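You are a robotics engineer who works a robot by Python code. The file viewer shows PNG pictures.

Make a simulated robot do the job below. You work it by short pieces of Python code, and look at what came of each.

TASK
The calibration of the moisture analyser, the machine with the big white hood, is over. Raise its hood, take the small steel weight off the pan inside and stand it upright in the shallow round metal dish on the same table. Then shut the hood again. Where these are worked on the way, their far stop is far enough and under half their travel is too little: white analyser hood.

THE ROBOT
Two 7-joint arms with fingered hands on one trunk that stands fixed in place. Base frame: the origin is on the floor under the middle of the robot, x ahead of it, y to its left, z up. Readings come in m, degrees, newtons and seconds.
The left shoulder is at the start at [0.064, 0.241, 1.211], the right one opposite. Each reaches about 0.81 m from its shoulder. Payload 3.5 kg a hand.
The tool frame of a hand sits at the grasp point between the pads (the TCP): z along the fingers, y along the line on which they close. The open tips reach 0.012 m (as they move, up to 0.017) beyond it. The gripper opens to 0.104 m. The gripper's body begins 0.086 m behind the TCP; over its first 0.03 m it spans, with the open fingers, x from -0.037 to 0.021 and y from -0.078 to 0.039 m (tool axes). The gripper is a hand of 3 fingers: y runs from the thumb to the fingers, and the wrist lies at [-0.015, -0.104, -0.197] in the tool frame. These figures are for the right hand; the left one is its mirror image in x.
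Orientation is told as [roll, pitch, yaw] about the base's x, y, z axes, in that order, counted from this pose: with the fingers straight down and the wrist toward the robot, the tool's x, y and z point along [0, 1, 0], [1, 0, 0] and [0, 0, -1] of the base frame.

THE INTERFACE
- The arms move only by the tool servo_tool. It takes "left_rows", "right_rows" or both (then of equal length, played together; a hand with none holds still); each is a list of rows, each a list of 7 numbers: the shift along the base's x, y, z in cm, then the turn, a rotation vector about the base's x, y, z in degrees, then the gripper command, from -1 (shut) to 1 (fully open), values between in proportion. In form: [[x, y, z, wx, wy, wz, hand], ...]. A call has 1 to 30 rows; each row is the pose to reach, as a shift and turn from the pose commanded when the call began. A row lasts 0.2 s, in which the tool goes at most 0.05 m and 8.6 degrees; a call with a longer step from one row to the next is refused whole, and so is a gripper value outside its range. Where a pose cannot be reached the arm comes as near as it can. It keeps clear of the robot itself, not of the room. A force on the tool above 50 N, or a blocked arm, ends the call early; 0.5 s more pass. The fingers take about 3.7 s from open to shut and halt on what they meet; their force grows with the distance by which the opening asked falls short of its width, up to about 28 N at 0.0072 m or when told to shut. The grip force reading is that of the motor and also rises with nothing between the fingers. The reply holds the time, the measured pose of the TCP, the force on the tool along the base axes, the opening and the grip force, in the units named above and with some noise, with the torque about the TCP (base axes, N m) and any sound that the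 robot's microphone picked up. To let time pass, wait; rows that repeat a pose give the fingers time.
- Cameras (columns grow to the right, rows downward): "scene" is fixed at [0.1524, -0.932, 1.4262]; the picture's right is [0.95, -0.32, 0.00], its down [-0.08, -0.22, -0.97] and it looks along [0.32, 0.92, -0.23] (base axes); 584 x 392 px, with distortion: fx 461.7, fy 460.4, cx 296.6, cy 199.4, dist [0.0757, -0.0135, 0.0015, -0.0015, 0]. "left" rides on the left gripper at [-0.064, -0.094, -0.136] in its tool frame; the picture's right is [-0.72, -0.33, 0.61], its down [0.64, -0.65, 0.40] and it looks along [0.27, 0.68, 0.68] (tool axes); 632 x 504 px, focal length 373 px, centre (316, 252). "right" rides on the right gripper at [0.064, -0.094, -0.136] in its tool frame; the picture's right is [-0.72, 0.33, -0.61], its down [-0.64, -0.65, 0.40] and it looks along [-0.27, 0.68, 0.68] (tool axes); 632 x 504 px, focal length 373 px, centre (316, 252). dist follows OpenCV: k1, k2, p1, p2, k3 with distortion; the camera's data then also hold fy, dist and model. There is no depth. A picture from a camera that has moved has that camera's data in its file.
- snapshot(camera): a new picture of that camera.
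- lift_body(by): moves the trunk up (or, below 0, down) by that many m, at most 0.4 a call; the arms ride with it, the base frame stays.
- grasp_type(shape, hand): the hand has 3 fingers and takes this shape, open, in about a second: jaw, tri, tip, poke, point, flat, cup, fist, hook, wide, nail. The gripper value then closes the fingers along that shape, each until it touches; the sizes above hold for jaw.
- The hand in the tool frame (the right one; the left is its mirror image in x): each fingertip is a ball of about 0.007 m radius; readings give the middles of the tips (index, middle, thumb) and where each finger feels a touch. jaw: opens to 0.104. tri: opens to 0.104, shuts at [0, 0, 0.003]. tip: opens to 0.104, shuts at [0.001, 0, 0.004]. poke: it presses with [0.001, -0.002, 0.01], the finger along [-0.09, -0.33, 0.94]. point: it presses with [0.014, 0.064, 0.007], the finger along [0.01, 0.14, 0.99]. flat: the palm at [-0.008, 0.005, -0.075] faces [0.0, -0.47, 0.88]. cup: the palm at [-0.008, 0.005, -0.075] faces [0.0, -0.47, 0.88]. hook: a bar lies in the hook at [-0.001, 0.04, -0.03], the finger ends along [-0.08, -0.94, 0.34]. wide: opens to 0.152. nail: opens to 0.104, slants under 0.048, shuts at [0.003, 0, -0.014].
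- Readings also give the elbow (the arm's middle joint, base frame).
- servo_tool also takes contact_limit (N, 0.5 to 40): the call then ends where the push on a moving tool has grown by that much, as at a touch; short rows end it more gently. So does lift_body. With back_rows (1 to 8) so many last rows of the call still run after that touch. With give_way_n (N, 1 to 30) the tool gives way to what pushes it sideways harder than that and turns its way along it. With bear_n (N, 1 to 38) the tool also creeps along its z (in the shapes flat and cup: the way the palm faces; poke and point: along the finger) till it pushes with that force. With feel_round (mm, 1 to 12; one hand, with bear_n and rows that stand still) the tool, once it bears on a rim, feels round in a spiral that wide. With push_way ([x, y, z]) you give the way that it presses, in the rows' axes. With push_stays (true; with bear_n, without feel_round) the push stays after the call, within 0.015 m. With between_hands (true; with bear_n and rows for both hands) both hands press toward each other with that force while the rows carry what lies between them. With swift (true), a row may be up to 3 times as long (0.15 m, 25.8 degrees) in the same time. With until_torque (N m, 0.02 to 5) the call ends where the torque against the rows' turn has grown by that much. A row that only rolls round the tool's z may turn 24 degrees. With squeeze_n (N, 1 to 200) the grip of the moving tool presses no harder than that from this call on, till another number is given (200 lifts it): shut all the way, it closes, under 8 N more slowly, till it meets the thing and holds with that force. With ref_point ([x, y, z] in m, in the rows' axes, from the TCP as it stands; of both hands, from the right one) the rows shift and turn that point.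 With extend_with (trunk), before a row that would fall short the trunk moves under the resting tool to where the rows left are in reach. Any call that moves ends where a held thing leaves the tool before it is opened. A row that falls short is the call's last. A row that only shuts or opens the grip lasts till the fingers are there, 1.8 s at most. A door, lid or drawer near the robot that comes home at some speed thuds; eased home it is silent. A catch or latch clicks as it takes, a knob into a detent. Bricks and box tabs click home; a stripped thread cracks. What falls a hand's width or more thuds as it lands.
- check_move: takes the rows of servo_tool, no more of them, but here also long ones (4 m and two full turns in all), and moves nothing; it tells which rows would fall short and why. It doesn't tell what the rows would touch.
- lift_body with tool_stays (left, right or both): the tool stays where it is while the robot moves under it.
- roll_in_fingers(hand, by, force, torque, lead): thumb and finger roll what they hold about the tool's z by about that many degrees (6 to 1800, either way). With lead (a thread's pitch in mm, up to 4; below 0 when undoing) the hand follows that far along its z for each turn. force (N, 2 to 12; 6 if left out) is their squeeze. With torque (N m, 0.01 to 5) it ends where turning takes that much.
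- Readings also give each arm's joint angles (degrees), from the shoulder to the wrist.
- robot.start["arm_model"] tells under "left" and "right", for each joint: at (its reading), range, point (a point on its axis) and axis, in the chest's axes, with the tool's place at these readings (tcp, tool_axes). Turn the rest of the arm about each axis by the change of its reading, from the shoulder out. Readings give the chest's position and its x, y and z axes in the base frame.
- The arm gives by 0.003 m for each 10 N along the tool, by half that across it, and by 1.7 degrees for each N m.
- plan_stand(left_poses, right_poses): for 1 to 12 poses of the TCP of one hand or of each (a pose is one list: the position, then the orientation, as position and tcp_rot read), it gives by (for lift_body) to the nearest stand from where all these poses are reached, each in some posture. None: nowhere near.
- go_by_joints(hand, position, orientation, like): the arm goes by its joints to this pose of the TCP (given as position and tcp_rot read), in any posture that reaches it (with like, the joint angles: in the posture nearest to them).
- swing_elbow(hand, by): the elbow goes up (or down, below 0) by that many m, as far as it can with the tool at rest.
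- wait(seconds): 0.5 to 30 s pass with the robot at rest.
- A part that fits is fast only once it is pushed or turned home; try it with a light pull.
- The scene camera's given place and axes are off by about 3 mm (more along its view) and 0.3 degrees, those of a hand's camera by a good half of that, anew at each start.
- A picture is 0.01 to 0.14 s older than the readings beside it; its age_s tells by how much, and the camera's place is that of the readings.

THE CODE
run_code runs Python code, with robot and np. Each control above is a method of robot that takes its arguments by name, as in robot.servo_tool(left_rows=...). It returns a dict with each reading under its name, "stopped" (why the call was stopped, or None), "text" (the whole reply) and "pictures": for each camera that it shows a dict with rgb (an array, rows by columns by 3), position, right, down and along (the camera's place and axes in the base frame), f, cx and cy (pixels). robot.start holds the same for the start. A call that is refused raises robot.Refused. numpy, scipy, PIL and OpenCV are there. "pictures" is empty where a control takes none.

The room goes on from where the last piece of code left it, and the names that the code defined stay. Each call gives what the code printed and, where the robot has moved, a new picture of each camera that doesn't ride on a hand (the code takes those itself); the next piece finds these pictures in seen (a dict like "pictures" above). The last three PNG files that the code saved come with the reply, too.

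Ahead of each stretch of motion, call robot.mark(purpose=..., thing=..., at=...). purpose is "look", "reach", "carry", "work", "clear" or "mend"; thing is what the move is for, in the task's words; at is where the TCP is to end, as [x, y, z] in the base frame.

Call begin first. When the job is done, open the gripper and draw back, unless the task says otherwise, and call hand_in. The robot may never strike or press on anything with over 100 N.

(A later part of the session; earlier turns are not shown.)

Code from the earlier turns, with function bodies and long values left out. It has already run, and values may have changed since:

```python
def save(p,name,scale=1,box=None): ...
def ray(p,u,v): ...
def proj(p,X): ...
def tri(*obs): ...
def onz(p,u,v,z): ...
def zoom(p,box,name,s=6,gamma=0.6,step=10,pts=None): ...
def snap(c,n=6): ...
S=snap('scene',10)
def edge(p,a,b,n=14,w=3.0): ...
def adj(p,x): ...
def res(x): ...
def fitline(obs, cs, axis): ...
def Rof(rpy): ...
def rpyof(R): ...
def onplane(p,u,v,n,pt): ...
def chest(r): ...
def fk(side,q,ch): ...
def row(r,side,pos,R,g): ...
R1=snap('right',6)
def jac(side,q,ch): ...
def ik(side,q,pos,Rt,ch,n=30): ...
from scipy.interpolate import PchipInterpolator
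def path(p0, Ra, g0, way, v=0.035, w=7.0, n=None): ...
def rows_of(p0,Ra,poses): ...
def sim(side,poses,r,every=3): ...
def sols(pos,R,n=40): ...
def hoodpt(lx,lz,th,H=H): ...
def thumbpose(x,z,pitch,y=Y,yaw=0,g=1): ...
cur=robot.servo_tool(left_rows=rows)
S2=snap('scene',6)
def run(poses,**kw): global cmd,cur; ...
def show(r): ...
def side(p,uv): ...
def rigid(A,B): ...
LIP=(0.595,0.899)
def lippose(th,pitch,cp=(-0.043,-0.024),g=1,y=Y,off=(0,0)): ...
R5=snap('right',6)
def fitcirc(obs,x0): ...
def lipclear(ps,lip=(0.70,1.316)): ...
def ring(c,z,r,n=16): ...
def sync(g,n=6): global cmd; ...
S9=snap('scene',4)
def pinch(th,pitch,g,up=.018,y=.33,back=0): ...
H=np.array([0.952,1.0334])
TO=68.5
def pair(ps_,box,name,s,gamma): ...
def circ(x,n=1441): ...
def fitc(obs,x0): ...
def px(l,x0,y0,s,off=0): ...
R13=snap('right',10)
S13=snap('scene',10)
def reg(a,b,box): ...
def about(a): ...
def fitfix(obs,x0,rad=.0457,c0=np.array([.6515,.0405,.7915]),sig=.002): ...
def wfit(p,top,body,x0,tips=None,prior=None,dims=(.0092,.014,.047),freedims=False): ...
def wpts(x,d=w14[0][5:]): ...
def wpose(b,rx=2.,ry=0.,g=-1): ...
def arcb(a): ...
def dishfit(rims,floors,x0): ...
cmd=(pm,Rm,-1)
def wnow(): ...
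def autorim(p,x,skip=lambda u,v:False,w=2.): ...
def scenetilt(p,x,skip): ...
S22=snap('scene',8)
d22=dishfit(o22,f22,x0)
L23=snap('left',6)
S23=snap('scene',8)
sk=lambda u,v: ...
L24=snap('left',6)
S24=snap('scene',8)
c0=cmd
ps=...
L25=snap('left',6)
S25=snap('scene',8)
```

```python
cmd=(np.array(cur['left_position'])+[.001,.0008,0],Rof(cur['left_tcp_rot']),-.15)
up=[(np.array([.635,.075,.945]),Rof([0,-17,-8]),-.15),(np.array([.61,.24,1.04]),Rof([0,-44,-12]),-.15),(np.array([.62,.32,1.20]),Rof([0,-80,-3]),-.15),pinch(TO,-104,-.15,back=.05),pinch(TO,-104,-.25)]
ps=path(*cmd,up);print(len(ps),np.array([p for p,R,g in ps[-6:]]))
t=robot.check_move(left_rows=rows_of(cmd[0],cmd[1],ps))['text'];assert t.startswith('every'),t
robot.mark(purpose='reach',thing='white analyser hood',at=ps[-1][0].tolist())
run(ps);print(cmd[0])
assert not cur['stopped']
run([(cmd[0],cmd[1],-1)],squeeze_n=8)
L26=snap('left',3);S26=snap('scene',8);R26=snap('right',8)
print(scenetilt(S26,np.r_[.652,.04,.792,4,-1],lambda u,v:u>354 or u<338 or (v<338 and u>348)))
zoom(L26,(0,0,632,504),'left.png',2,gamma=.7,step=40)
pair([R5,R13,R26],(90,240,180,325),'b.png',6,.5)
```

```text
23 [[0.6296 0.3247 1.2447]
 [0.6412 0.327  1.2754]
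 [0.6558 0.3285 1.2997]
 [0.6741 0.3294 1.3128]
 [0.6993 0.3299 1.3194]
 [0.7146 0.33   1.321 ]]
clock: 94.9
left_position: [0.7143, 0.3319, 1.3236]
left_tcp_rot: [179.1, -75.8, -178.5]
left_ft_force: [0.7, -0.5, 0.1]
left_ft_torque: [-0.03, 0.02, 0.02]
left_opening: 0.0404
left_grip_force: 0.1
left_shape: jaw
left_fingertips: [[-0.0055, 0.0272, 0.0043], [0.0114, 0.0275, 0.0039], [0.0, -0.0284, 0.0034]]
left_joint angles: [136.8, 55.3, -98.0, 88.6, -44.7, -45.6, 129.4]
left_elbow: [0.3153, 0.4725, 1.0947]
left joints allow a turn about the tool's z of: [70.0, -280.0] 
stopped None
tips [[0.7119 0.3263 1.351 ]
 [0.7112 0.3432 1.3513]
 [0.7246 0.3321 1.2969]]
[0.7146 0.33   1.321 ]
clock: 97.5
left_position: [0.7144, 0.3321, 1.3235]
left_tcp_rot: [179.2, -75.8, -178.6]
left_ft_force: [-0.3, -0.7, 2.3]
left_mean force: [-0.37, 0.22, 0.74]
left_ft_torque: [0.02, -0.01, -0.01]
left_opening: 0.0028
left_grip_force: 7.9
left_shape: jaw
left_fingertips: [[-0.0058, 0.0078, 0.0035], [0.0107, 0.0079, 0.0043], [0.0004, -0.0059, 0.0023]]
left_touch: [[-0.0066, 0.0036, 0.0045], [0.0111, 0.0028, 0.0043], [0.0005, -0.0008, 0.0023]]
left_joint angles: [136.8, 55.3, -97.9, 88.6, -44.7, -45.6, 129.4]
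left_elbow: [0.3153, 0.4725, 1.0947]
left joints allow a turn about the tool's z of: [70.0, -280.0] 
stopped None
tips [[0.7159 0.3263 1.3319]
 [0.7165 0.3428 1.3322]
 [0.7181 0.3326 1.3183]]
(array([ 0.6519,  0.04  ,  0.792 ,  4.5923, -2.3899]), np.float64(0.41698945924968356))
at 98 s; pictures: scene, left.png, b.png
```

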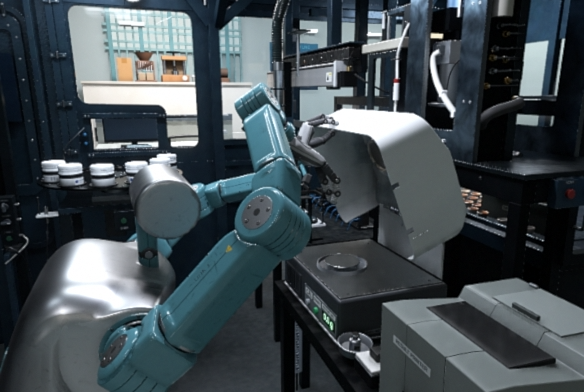

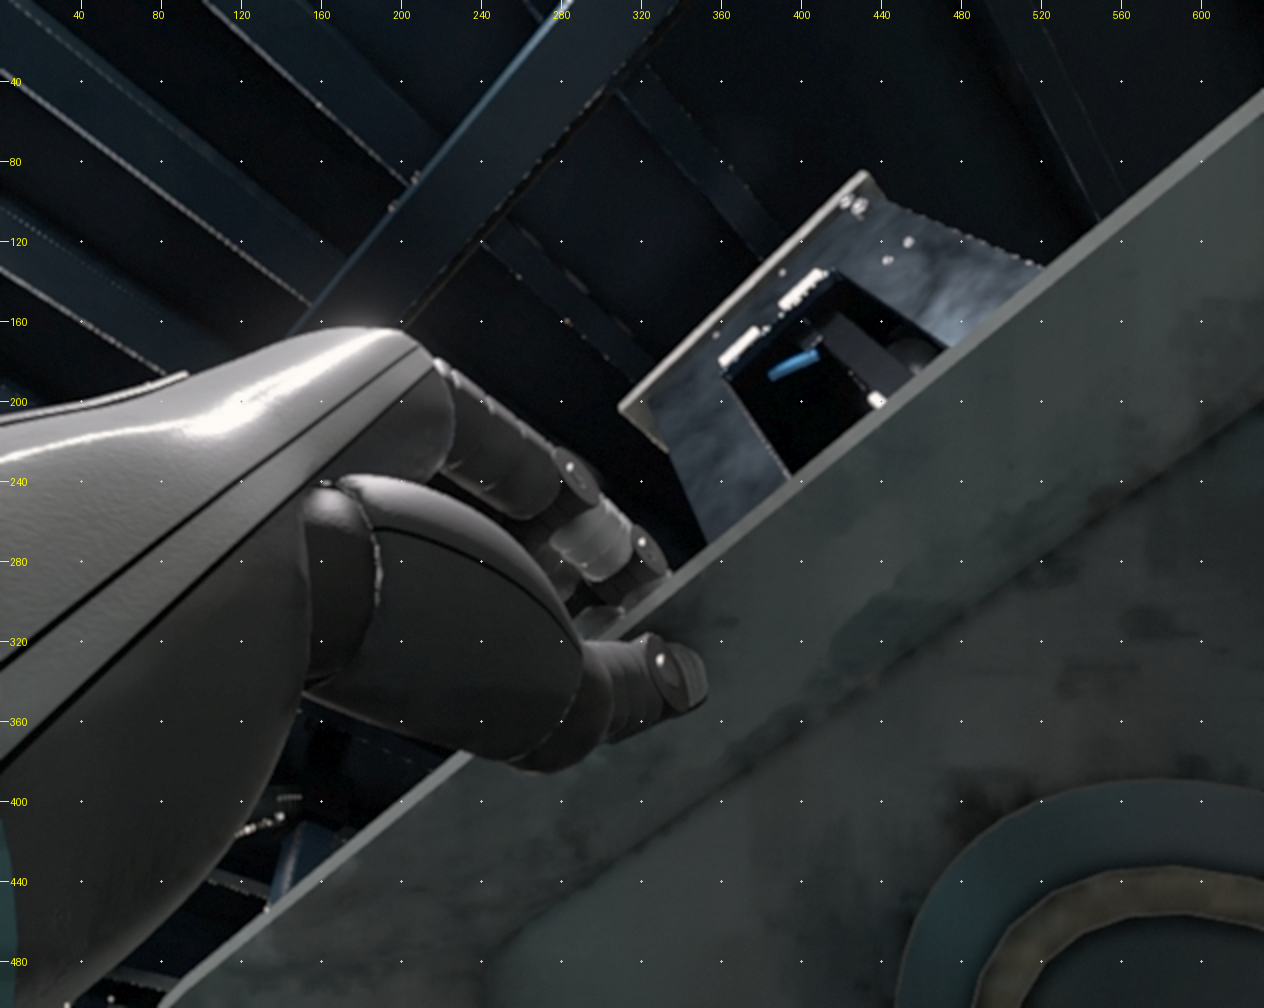

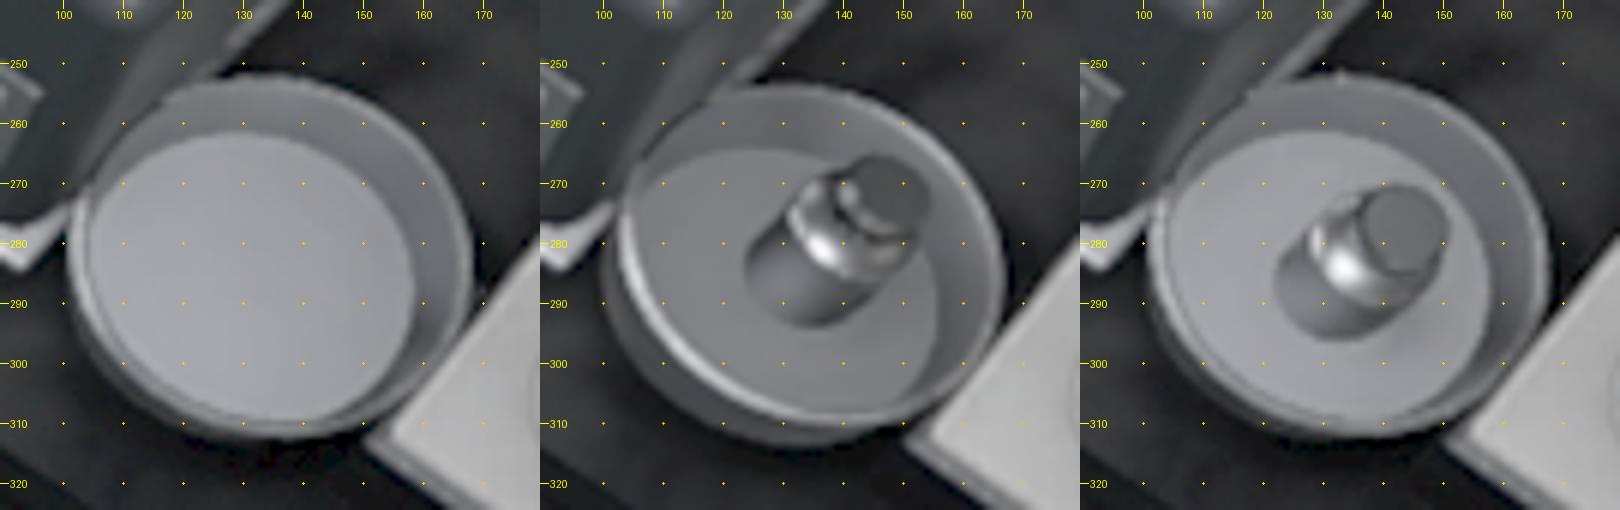

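```python
pit=PchipInterpolator([0,10,20,35,50,68.5],[-119,-123,-126,-126,-119,-104])
ths=[67.5,65.5,62.5,59,55.5,52,48.5,45,41.5,38,34.5,31,27.5,24.3,21.6,20]
ps=[pinch(t,float(pit(t)),-1) for t in ths]
rest=[pinch(t,float(pit(t)),-1) for t in (15,10,5,0)]
t=robot.check_move(left_rows=rows_of(cmd[0],cmd[1],ps+rest))['text'];print(t)
assert t.startswith('every')
robot.mark(purpose='work',thing='white analyser hood',at=rest[-1][0].tolist())
run(ps);print(cmd[0])
L27=snap('left',3);S27=snap('scene',6)
zoom(L27,(0,0,632,504),'left.png',2,gamma=.7,step=40,pts=[[hoodpt(*LIP,20,H)[0]-.02*(y-.38),y,hoodpt(*LIP,20,H)[1]] for y in np.arange(.2,.5,.02)])
```

```text
every row is in reach
left fingertips at the last pose, as now bent (base frame): [[0.597, 0.325, 0.927], [0.597, 0.342, 0.927], [0.603, 0.331, 0.913]]
clock: 101.1
left_position: [0.577, 0.3285, 1.0459]
left_tcp_rot: [179.6, -52.8, -178.7]
left_ft_force: [0.8, -3.3, -0.2]
left_ft_torque: [0.01, -0.5, 0.08]
left_opening: 0.0012
left_grip_force: 8.2
left_shape: jaw
left_fingertips: [[-0.0058, 0.0078, 0.0035], [0.0117, 0.0095, 0.0041], [0.0002, -0.0121, 0.0041]]
left_touch: [[-0.0063, 0.0036, 0.0075], [0.0144, 0.0068, 0.0111], [0.0001, -0.013, -0.0112]]
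left_joint angles: [100.7, 64.2, -111.2, 106.0, -90.9, -104.9, 137.6]
left_elbow: [0.2921, 0.4975, 0.9735]
left joints allow a turn about the tool's z of: [110.0, -60.0] 
stopped None
tips [[0.5752 0.3226 1.0542]
 [0.5743 0.3401 1.056 ]
 [0.5876 0.3289 1.0387]]
[0.5796 0.33   1.0454]
at 101 s; pictures: scene, left.png
```

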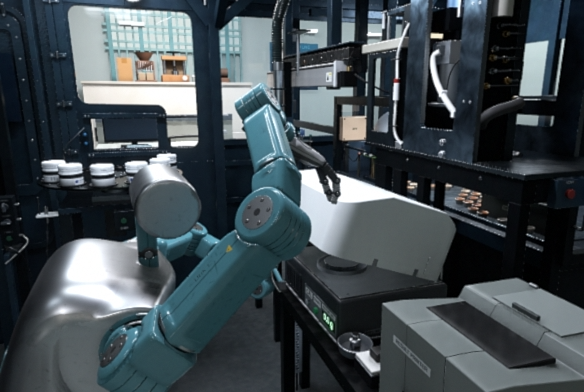

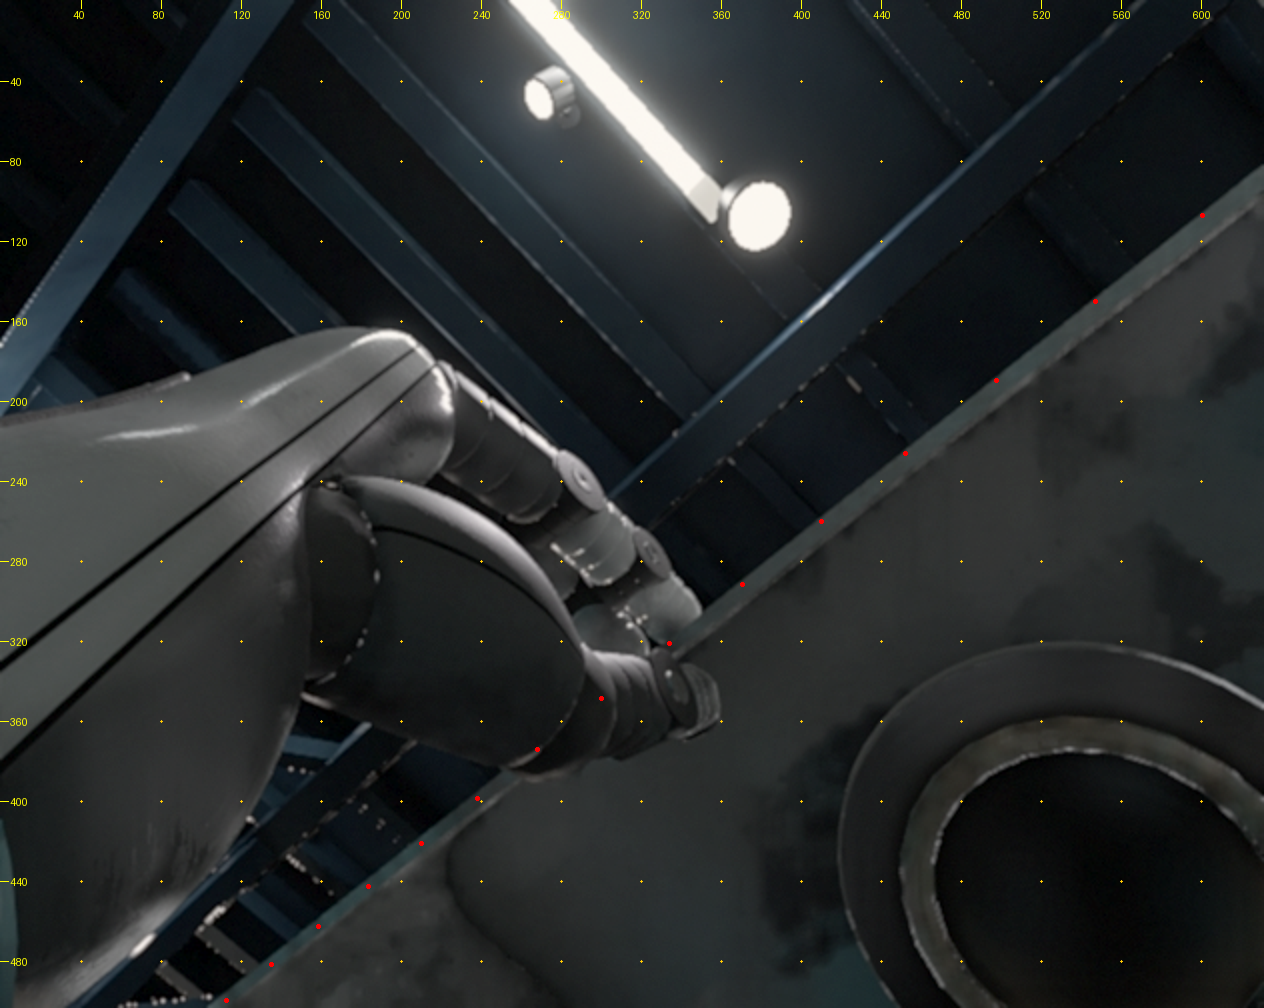

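```python
opn=PchipInterpolator([0,5,10,15,20],[.030,.0225,.016,.013,.0125])
ps=[]
for t in (19,17,14.5,12,9.5,7.3,5.3,3.6,2.2,1.1,.4,0):
    p,R,g=pinch(t,float(pit(t)),float(opn(t))/.052-1);ps.append((p+[.002*min(1,(20-t)/8),0,0],R,g))
robot.mark(purpose='work',thing='white analyser hood',at=ps[-1][0].tolist())
run(ps);print(cmd[0])
L28=snap('left',3);S28=snap('scene',8);R28=snap('right',6)
def hoodgap(p):
    return [(edge(p,a,b,8,w=5)-edge(S,a,b,8,w=5))[:,1].mean().round(2) for a,b in (((312,236),(325,244.5)),((352,243),(376,230)),((345,300),(375,296)))]
print(hoodgap(S2),hoodgap(S28))
zoom(L28,(0,0,632,504),'left.png',2,gamma=.7,step=40,pts=[[LIP[0]-.02*(y-.38),y,LIP[1]] for y in np.arange(.2,.5,.02)])
pair([S2,S28],(270,210,400,340),'b.png',6,.6)
```

```text
clock: 104.0
left_position: [0.5954, 0.3313, 0.9169]
left_tcp_rot: [180.0, -60.1, -178.9]
left_ft_force: [-5.0, 1.4, -0.1]
left_ft_torque: [-0.04, -0.13, 0.07]
left_opening: 0.0309
left_grip_force: 0.0
left_shape: jaw
left_fingertips: [[-0.0065, 0.0224, 0.0044], [0.0103, 0.0251, 0.0044], [0.0003, -0.0233, 0.0031]]
left_touch: [-, [0.0122, 0.0231, 0.0117], -]
left_joint angles: [74.2, 56.3, -95.8, 90.3, -96.6, -105.8, 143.8]
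left_elbow: [0.2943, 0.4759, 0.8924]
left joints allow a turn about the tool's z of: [120.0, -40.0] 
stopped None
tips [[0.5882 0.3247 0.9385]
 [0.5865 0.3414 0.9409]
 [0.6097 0.3319 0.8982]]
[0.6   0.33  0.917]
[np.float64(0.03), np.float64(0.01), np.float64(0.0)] [np.float64(0.02), np.float64(0.0), np.float64(0.0)]
at 104 s; pictures: scene, left.png, b.png
```

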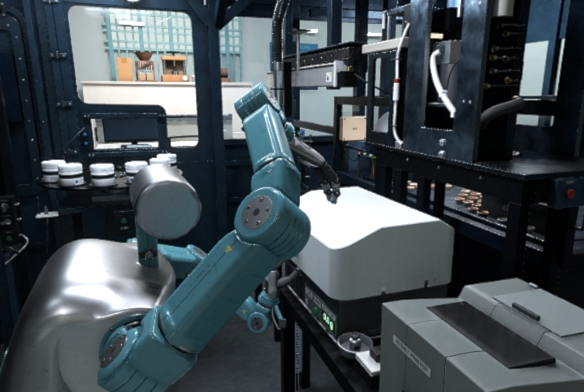

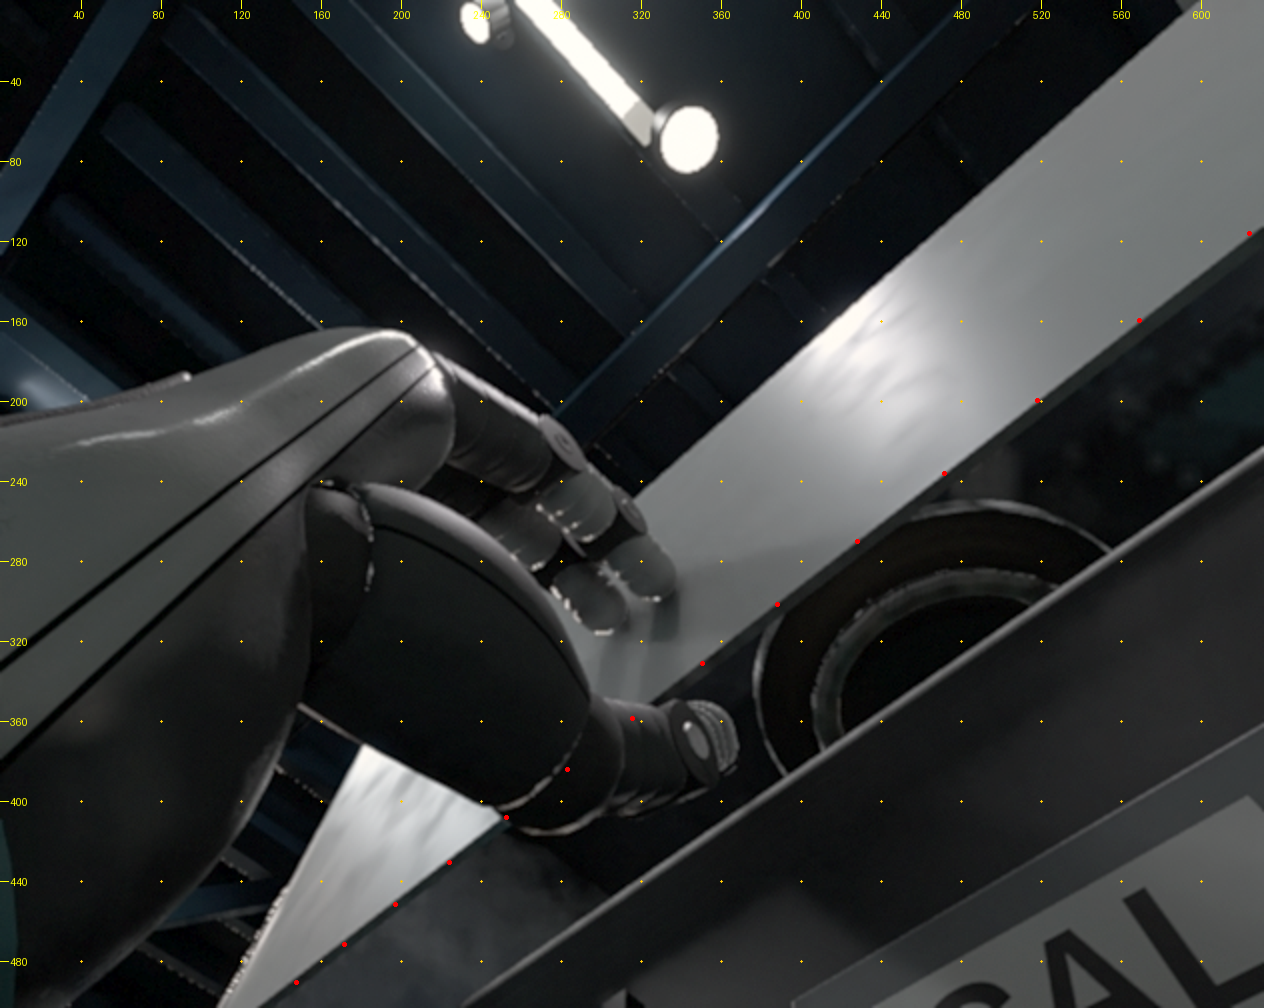

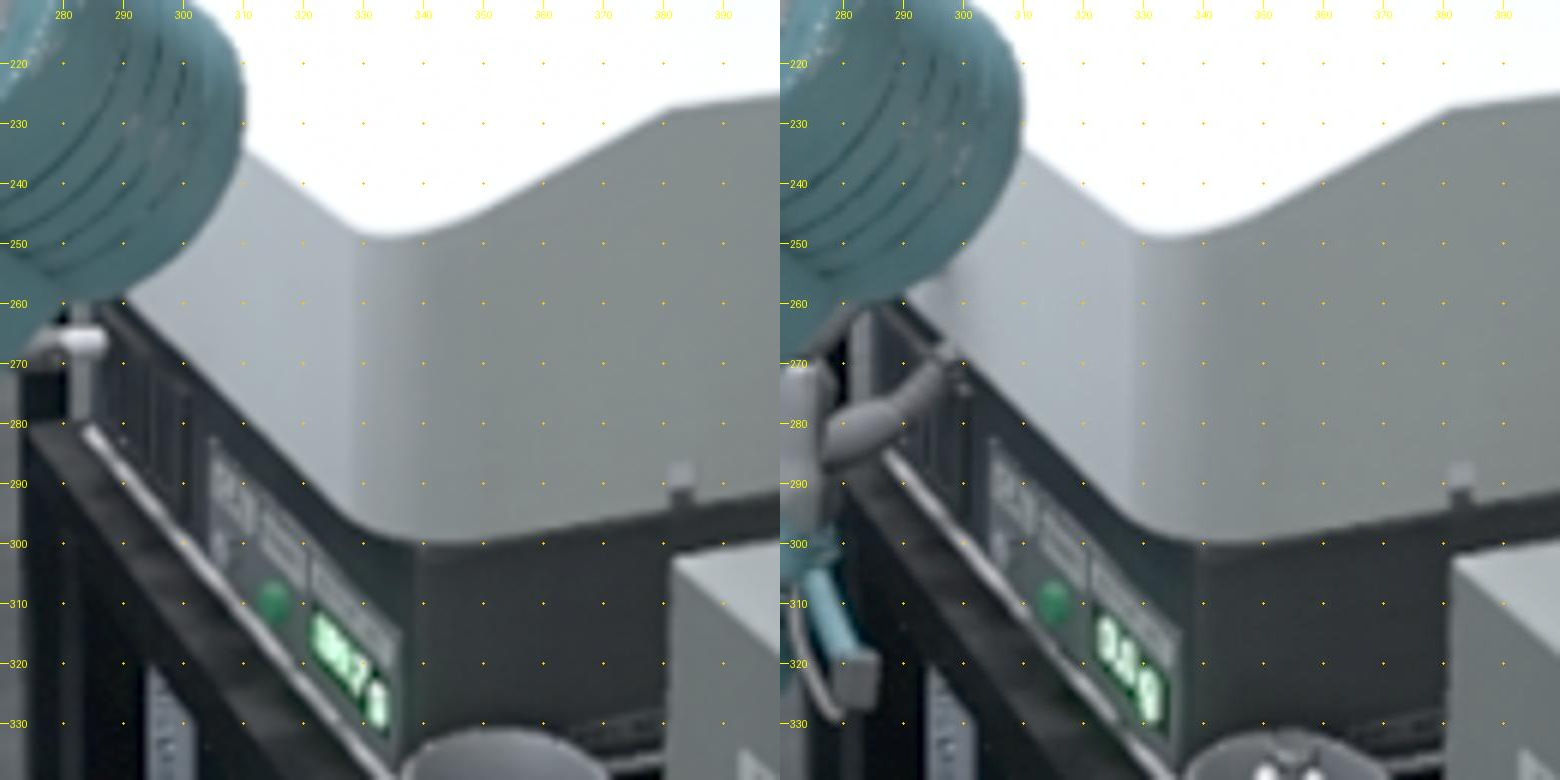

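```python
c0=cmd;g0=c0[2]
ps=[(c0[0]+d,Rof([0,p,1]),g) for d,p,g in (([-.006,0,-.005],-119,g0),([-.016,0,-.013],-118.5,g0),([-.034,.002,-.016],-117,g0),([-.056,.008,-.014],-114,0),([-.078,.018,-.011],-111,.5),([-.095,.028,-.009],-108.5,1),([-.103,.033,-.008],-107,1))]
ps+=[ps[-1]]
t=robot.check_move(left_rows=rows_of(cmd[0],cmd[1],ps))['text'];print(t)
assert t.startswith('every')
robot.mark(purpose='clear',thing='white analyser hood',at=ps[-1][0].tolist())
run(ps,squeeze_n=200)
r=robot.wait(seconds=3);print(r['left_opening'])
S29=snap('scene',8);R29=snap('right',8)
print(hoodgap(S29),scenetilt(S29,np.r_[.652,.04,.792,4,-1],lambda u,v:u>354 or u<338 or (v<338 and u>348)))
pair([R1,R26,R29],(90,240,180,325),'b.png',6,.5)
zoom(S29,(240,170,480,392),'a.png',5)
zoom(R29,(0,100,300,400),'c.png',3,gamma=.6,step=20)
```

```text
every row is in reach
left fingertips at the last pose, as now bent (base frame): [[0.494, 0.358, 0.932], [0.493, 0.375, 0.935], [0.506, 0.365, 0.889]]
clock: 106.1
left_position: [0.4953, 0.3649, 0.9102]
left_tcp_rot: [179.8, -72.9, -178.6]
left_ft_force: [-0.3, 1.0, 0.1]
left_ft_torque: [-0.02, 0.01, -0.04]
left_opening: 0.096
left_grip_force: 0.0
left_shape: jaw
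left_fingertips: [[-0.0061, 0.0582, 0.0035], [0.0114, 0.059, 0.0045], [0.0003, -0.059, 0.0018]]
left_joint angles: [61.0, 78.1, -94.0, 117.3, -99.4, -103.4, 138.8]
left_elbow: [0.1949, 0.5302, 0.9391]
left joints allow a turn about the tool's z of: [130.0, -60.0] 
stopped None
tips [[0.4817 0.3585 0.9669]
 [0.482  0.376  0.9679]
 [0.5144 0.3657 0.8543]]
0.0959
[np.float64(0.0), np.float64(0.0), np.float64(0.0)] (array([ 0.652 ,  0.04  ,  0.7919,  3.4728, -3.6972]), np.float64(0.3874650863692616))
at 114 s; pictures: scene, b.png, a.png, c.png
```

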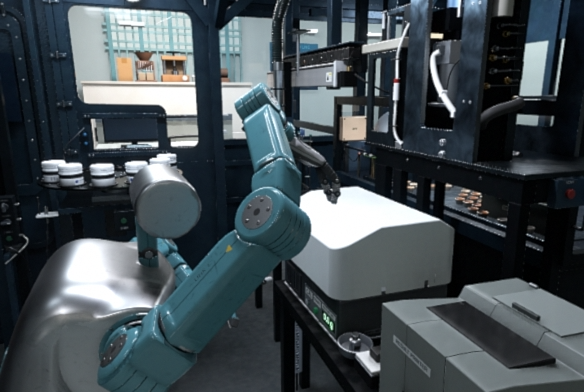

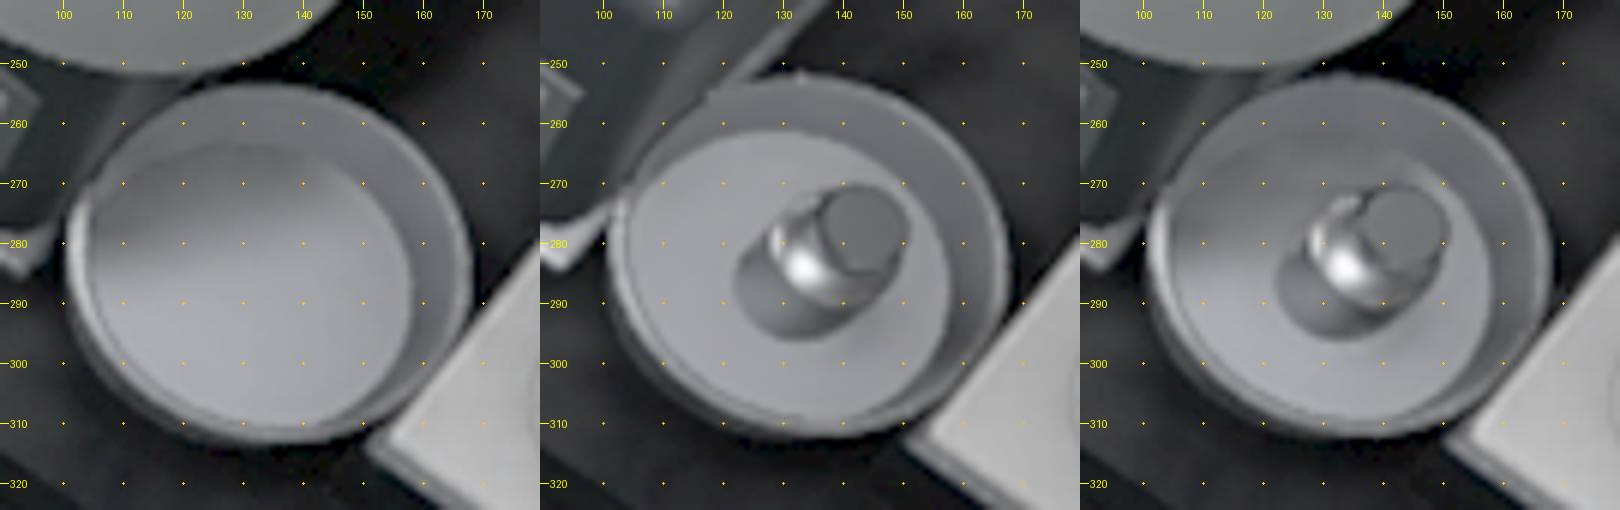

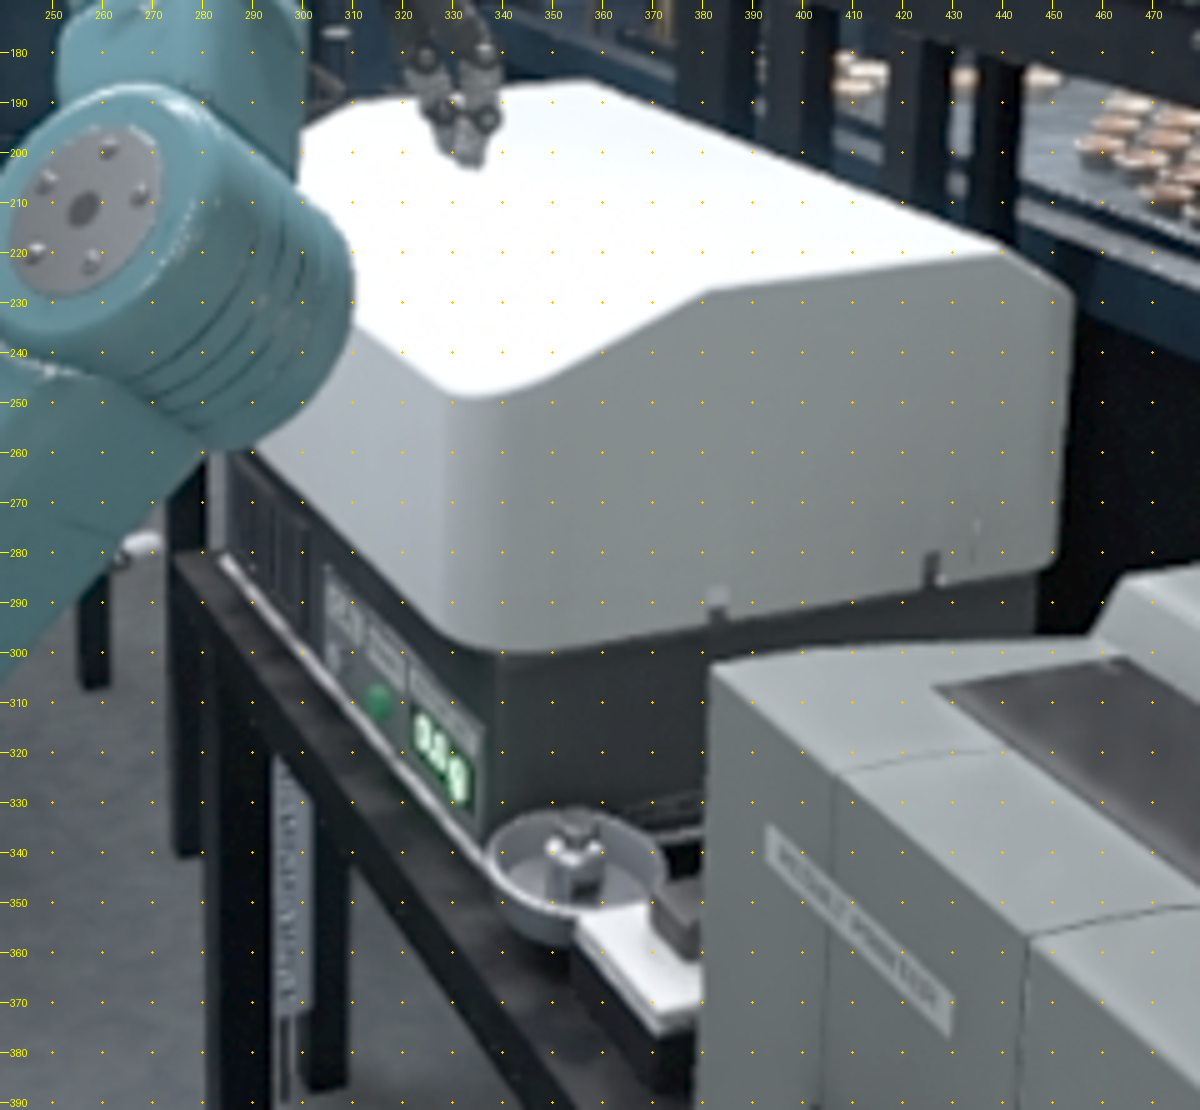

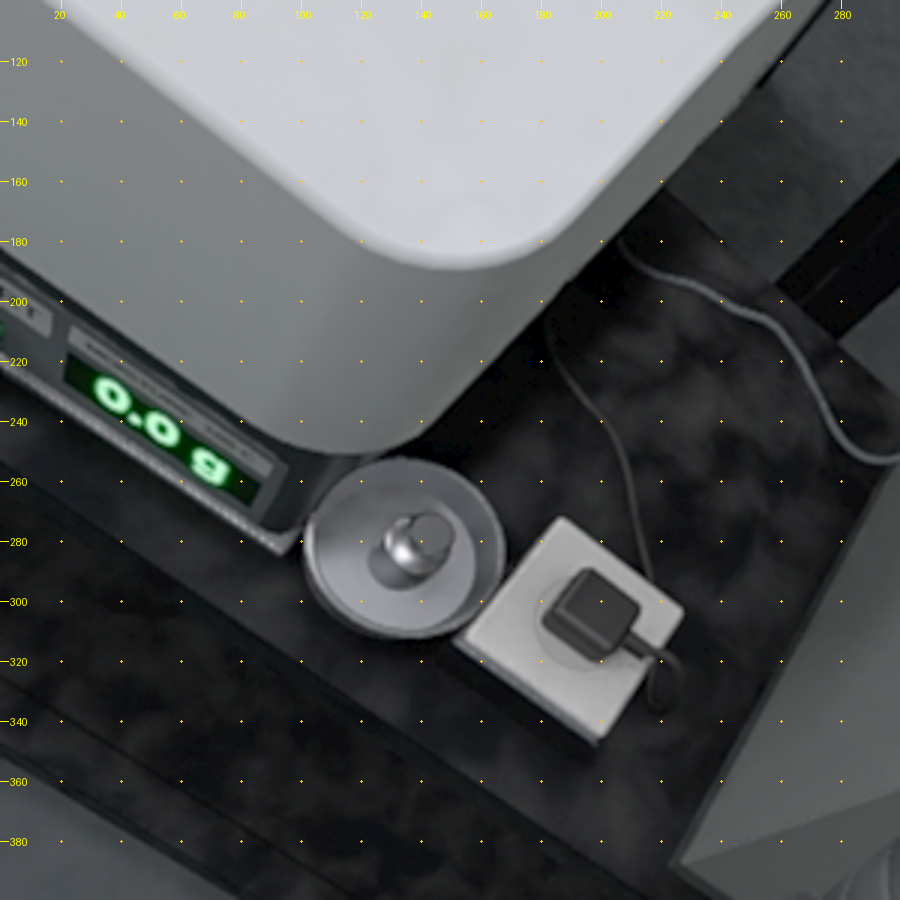

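Request:
hand_in()

```text
Handed in.
```

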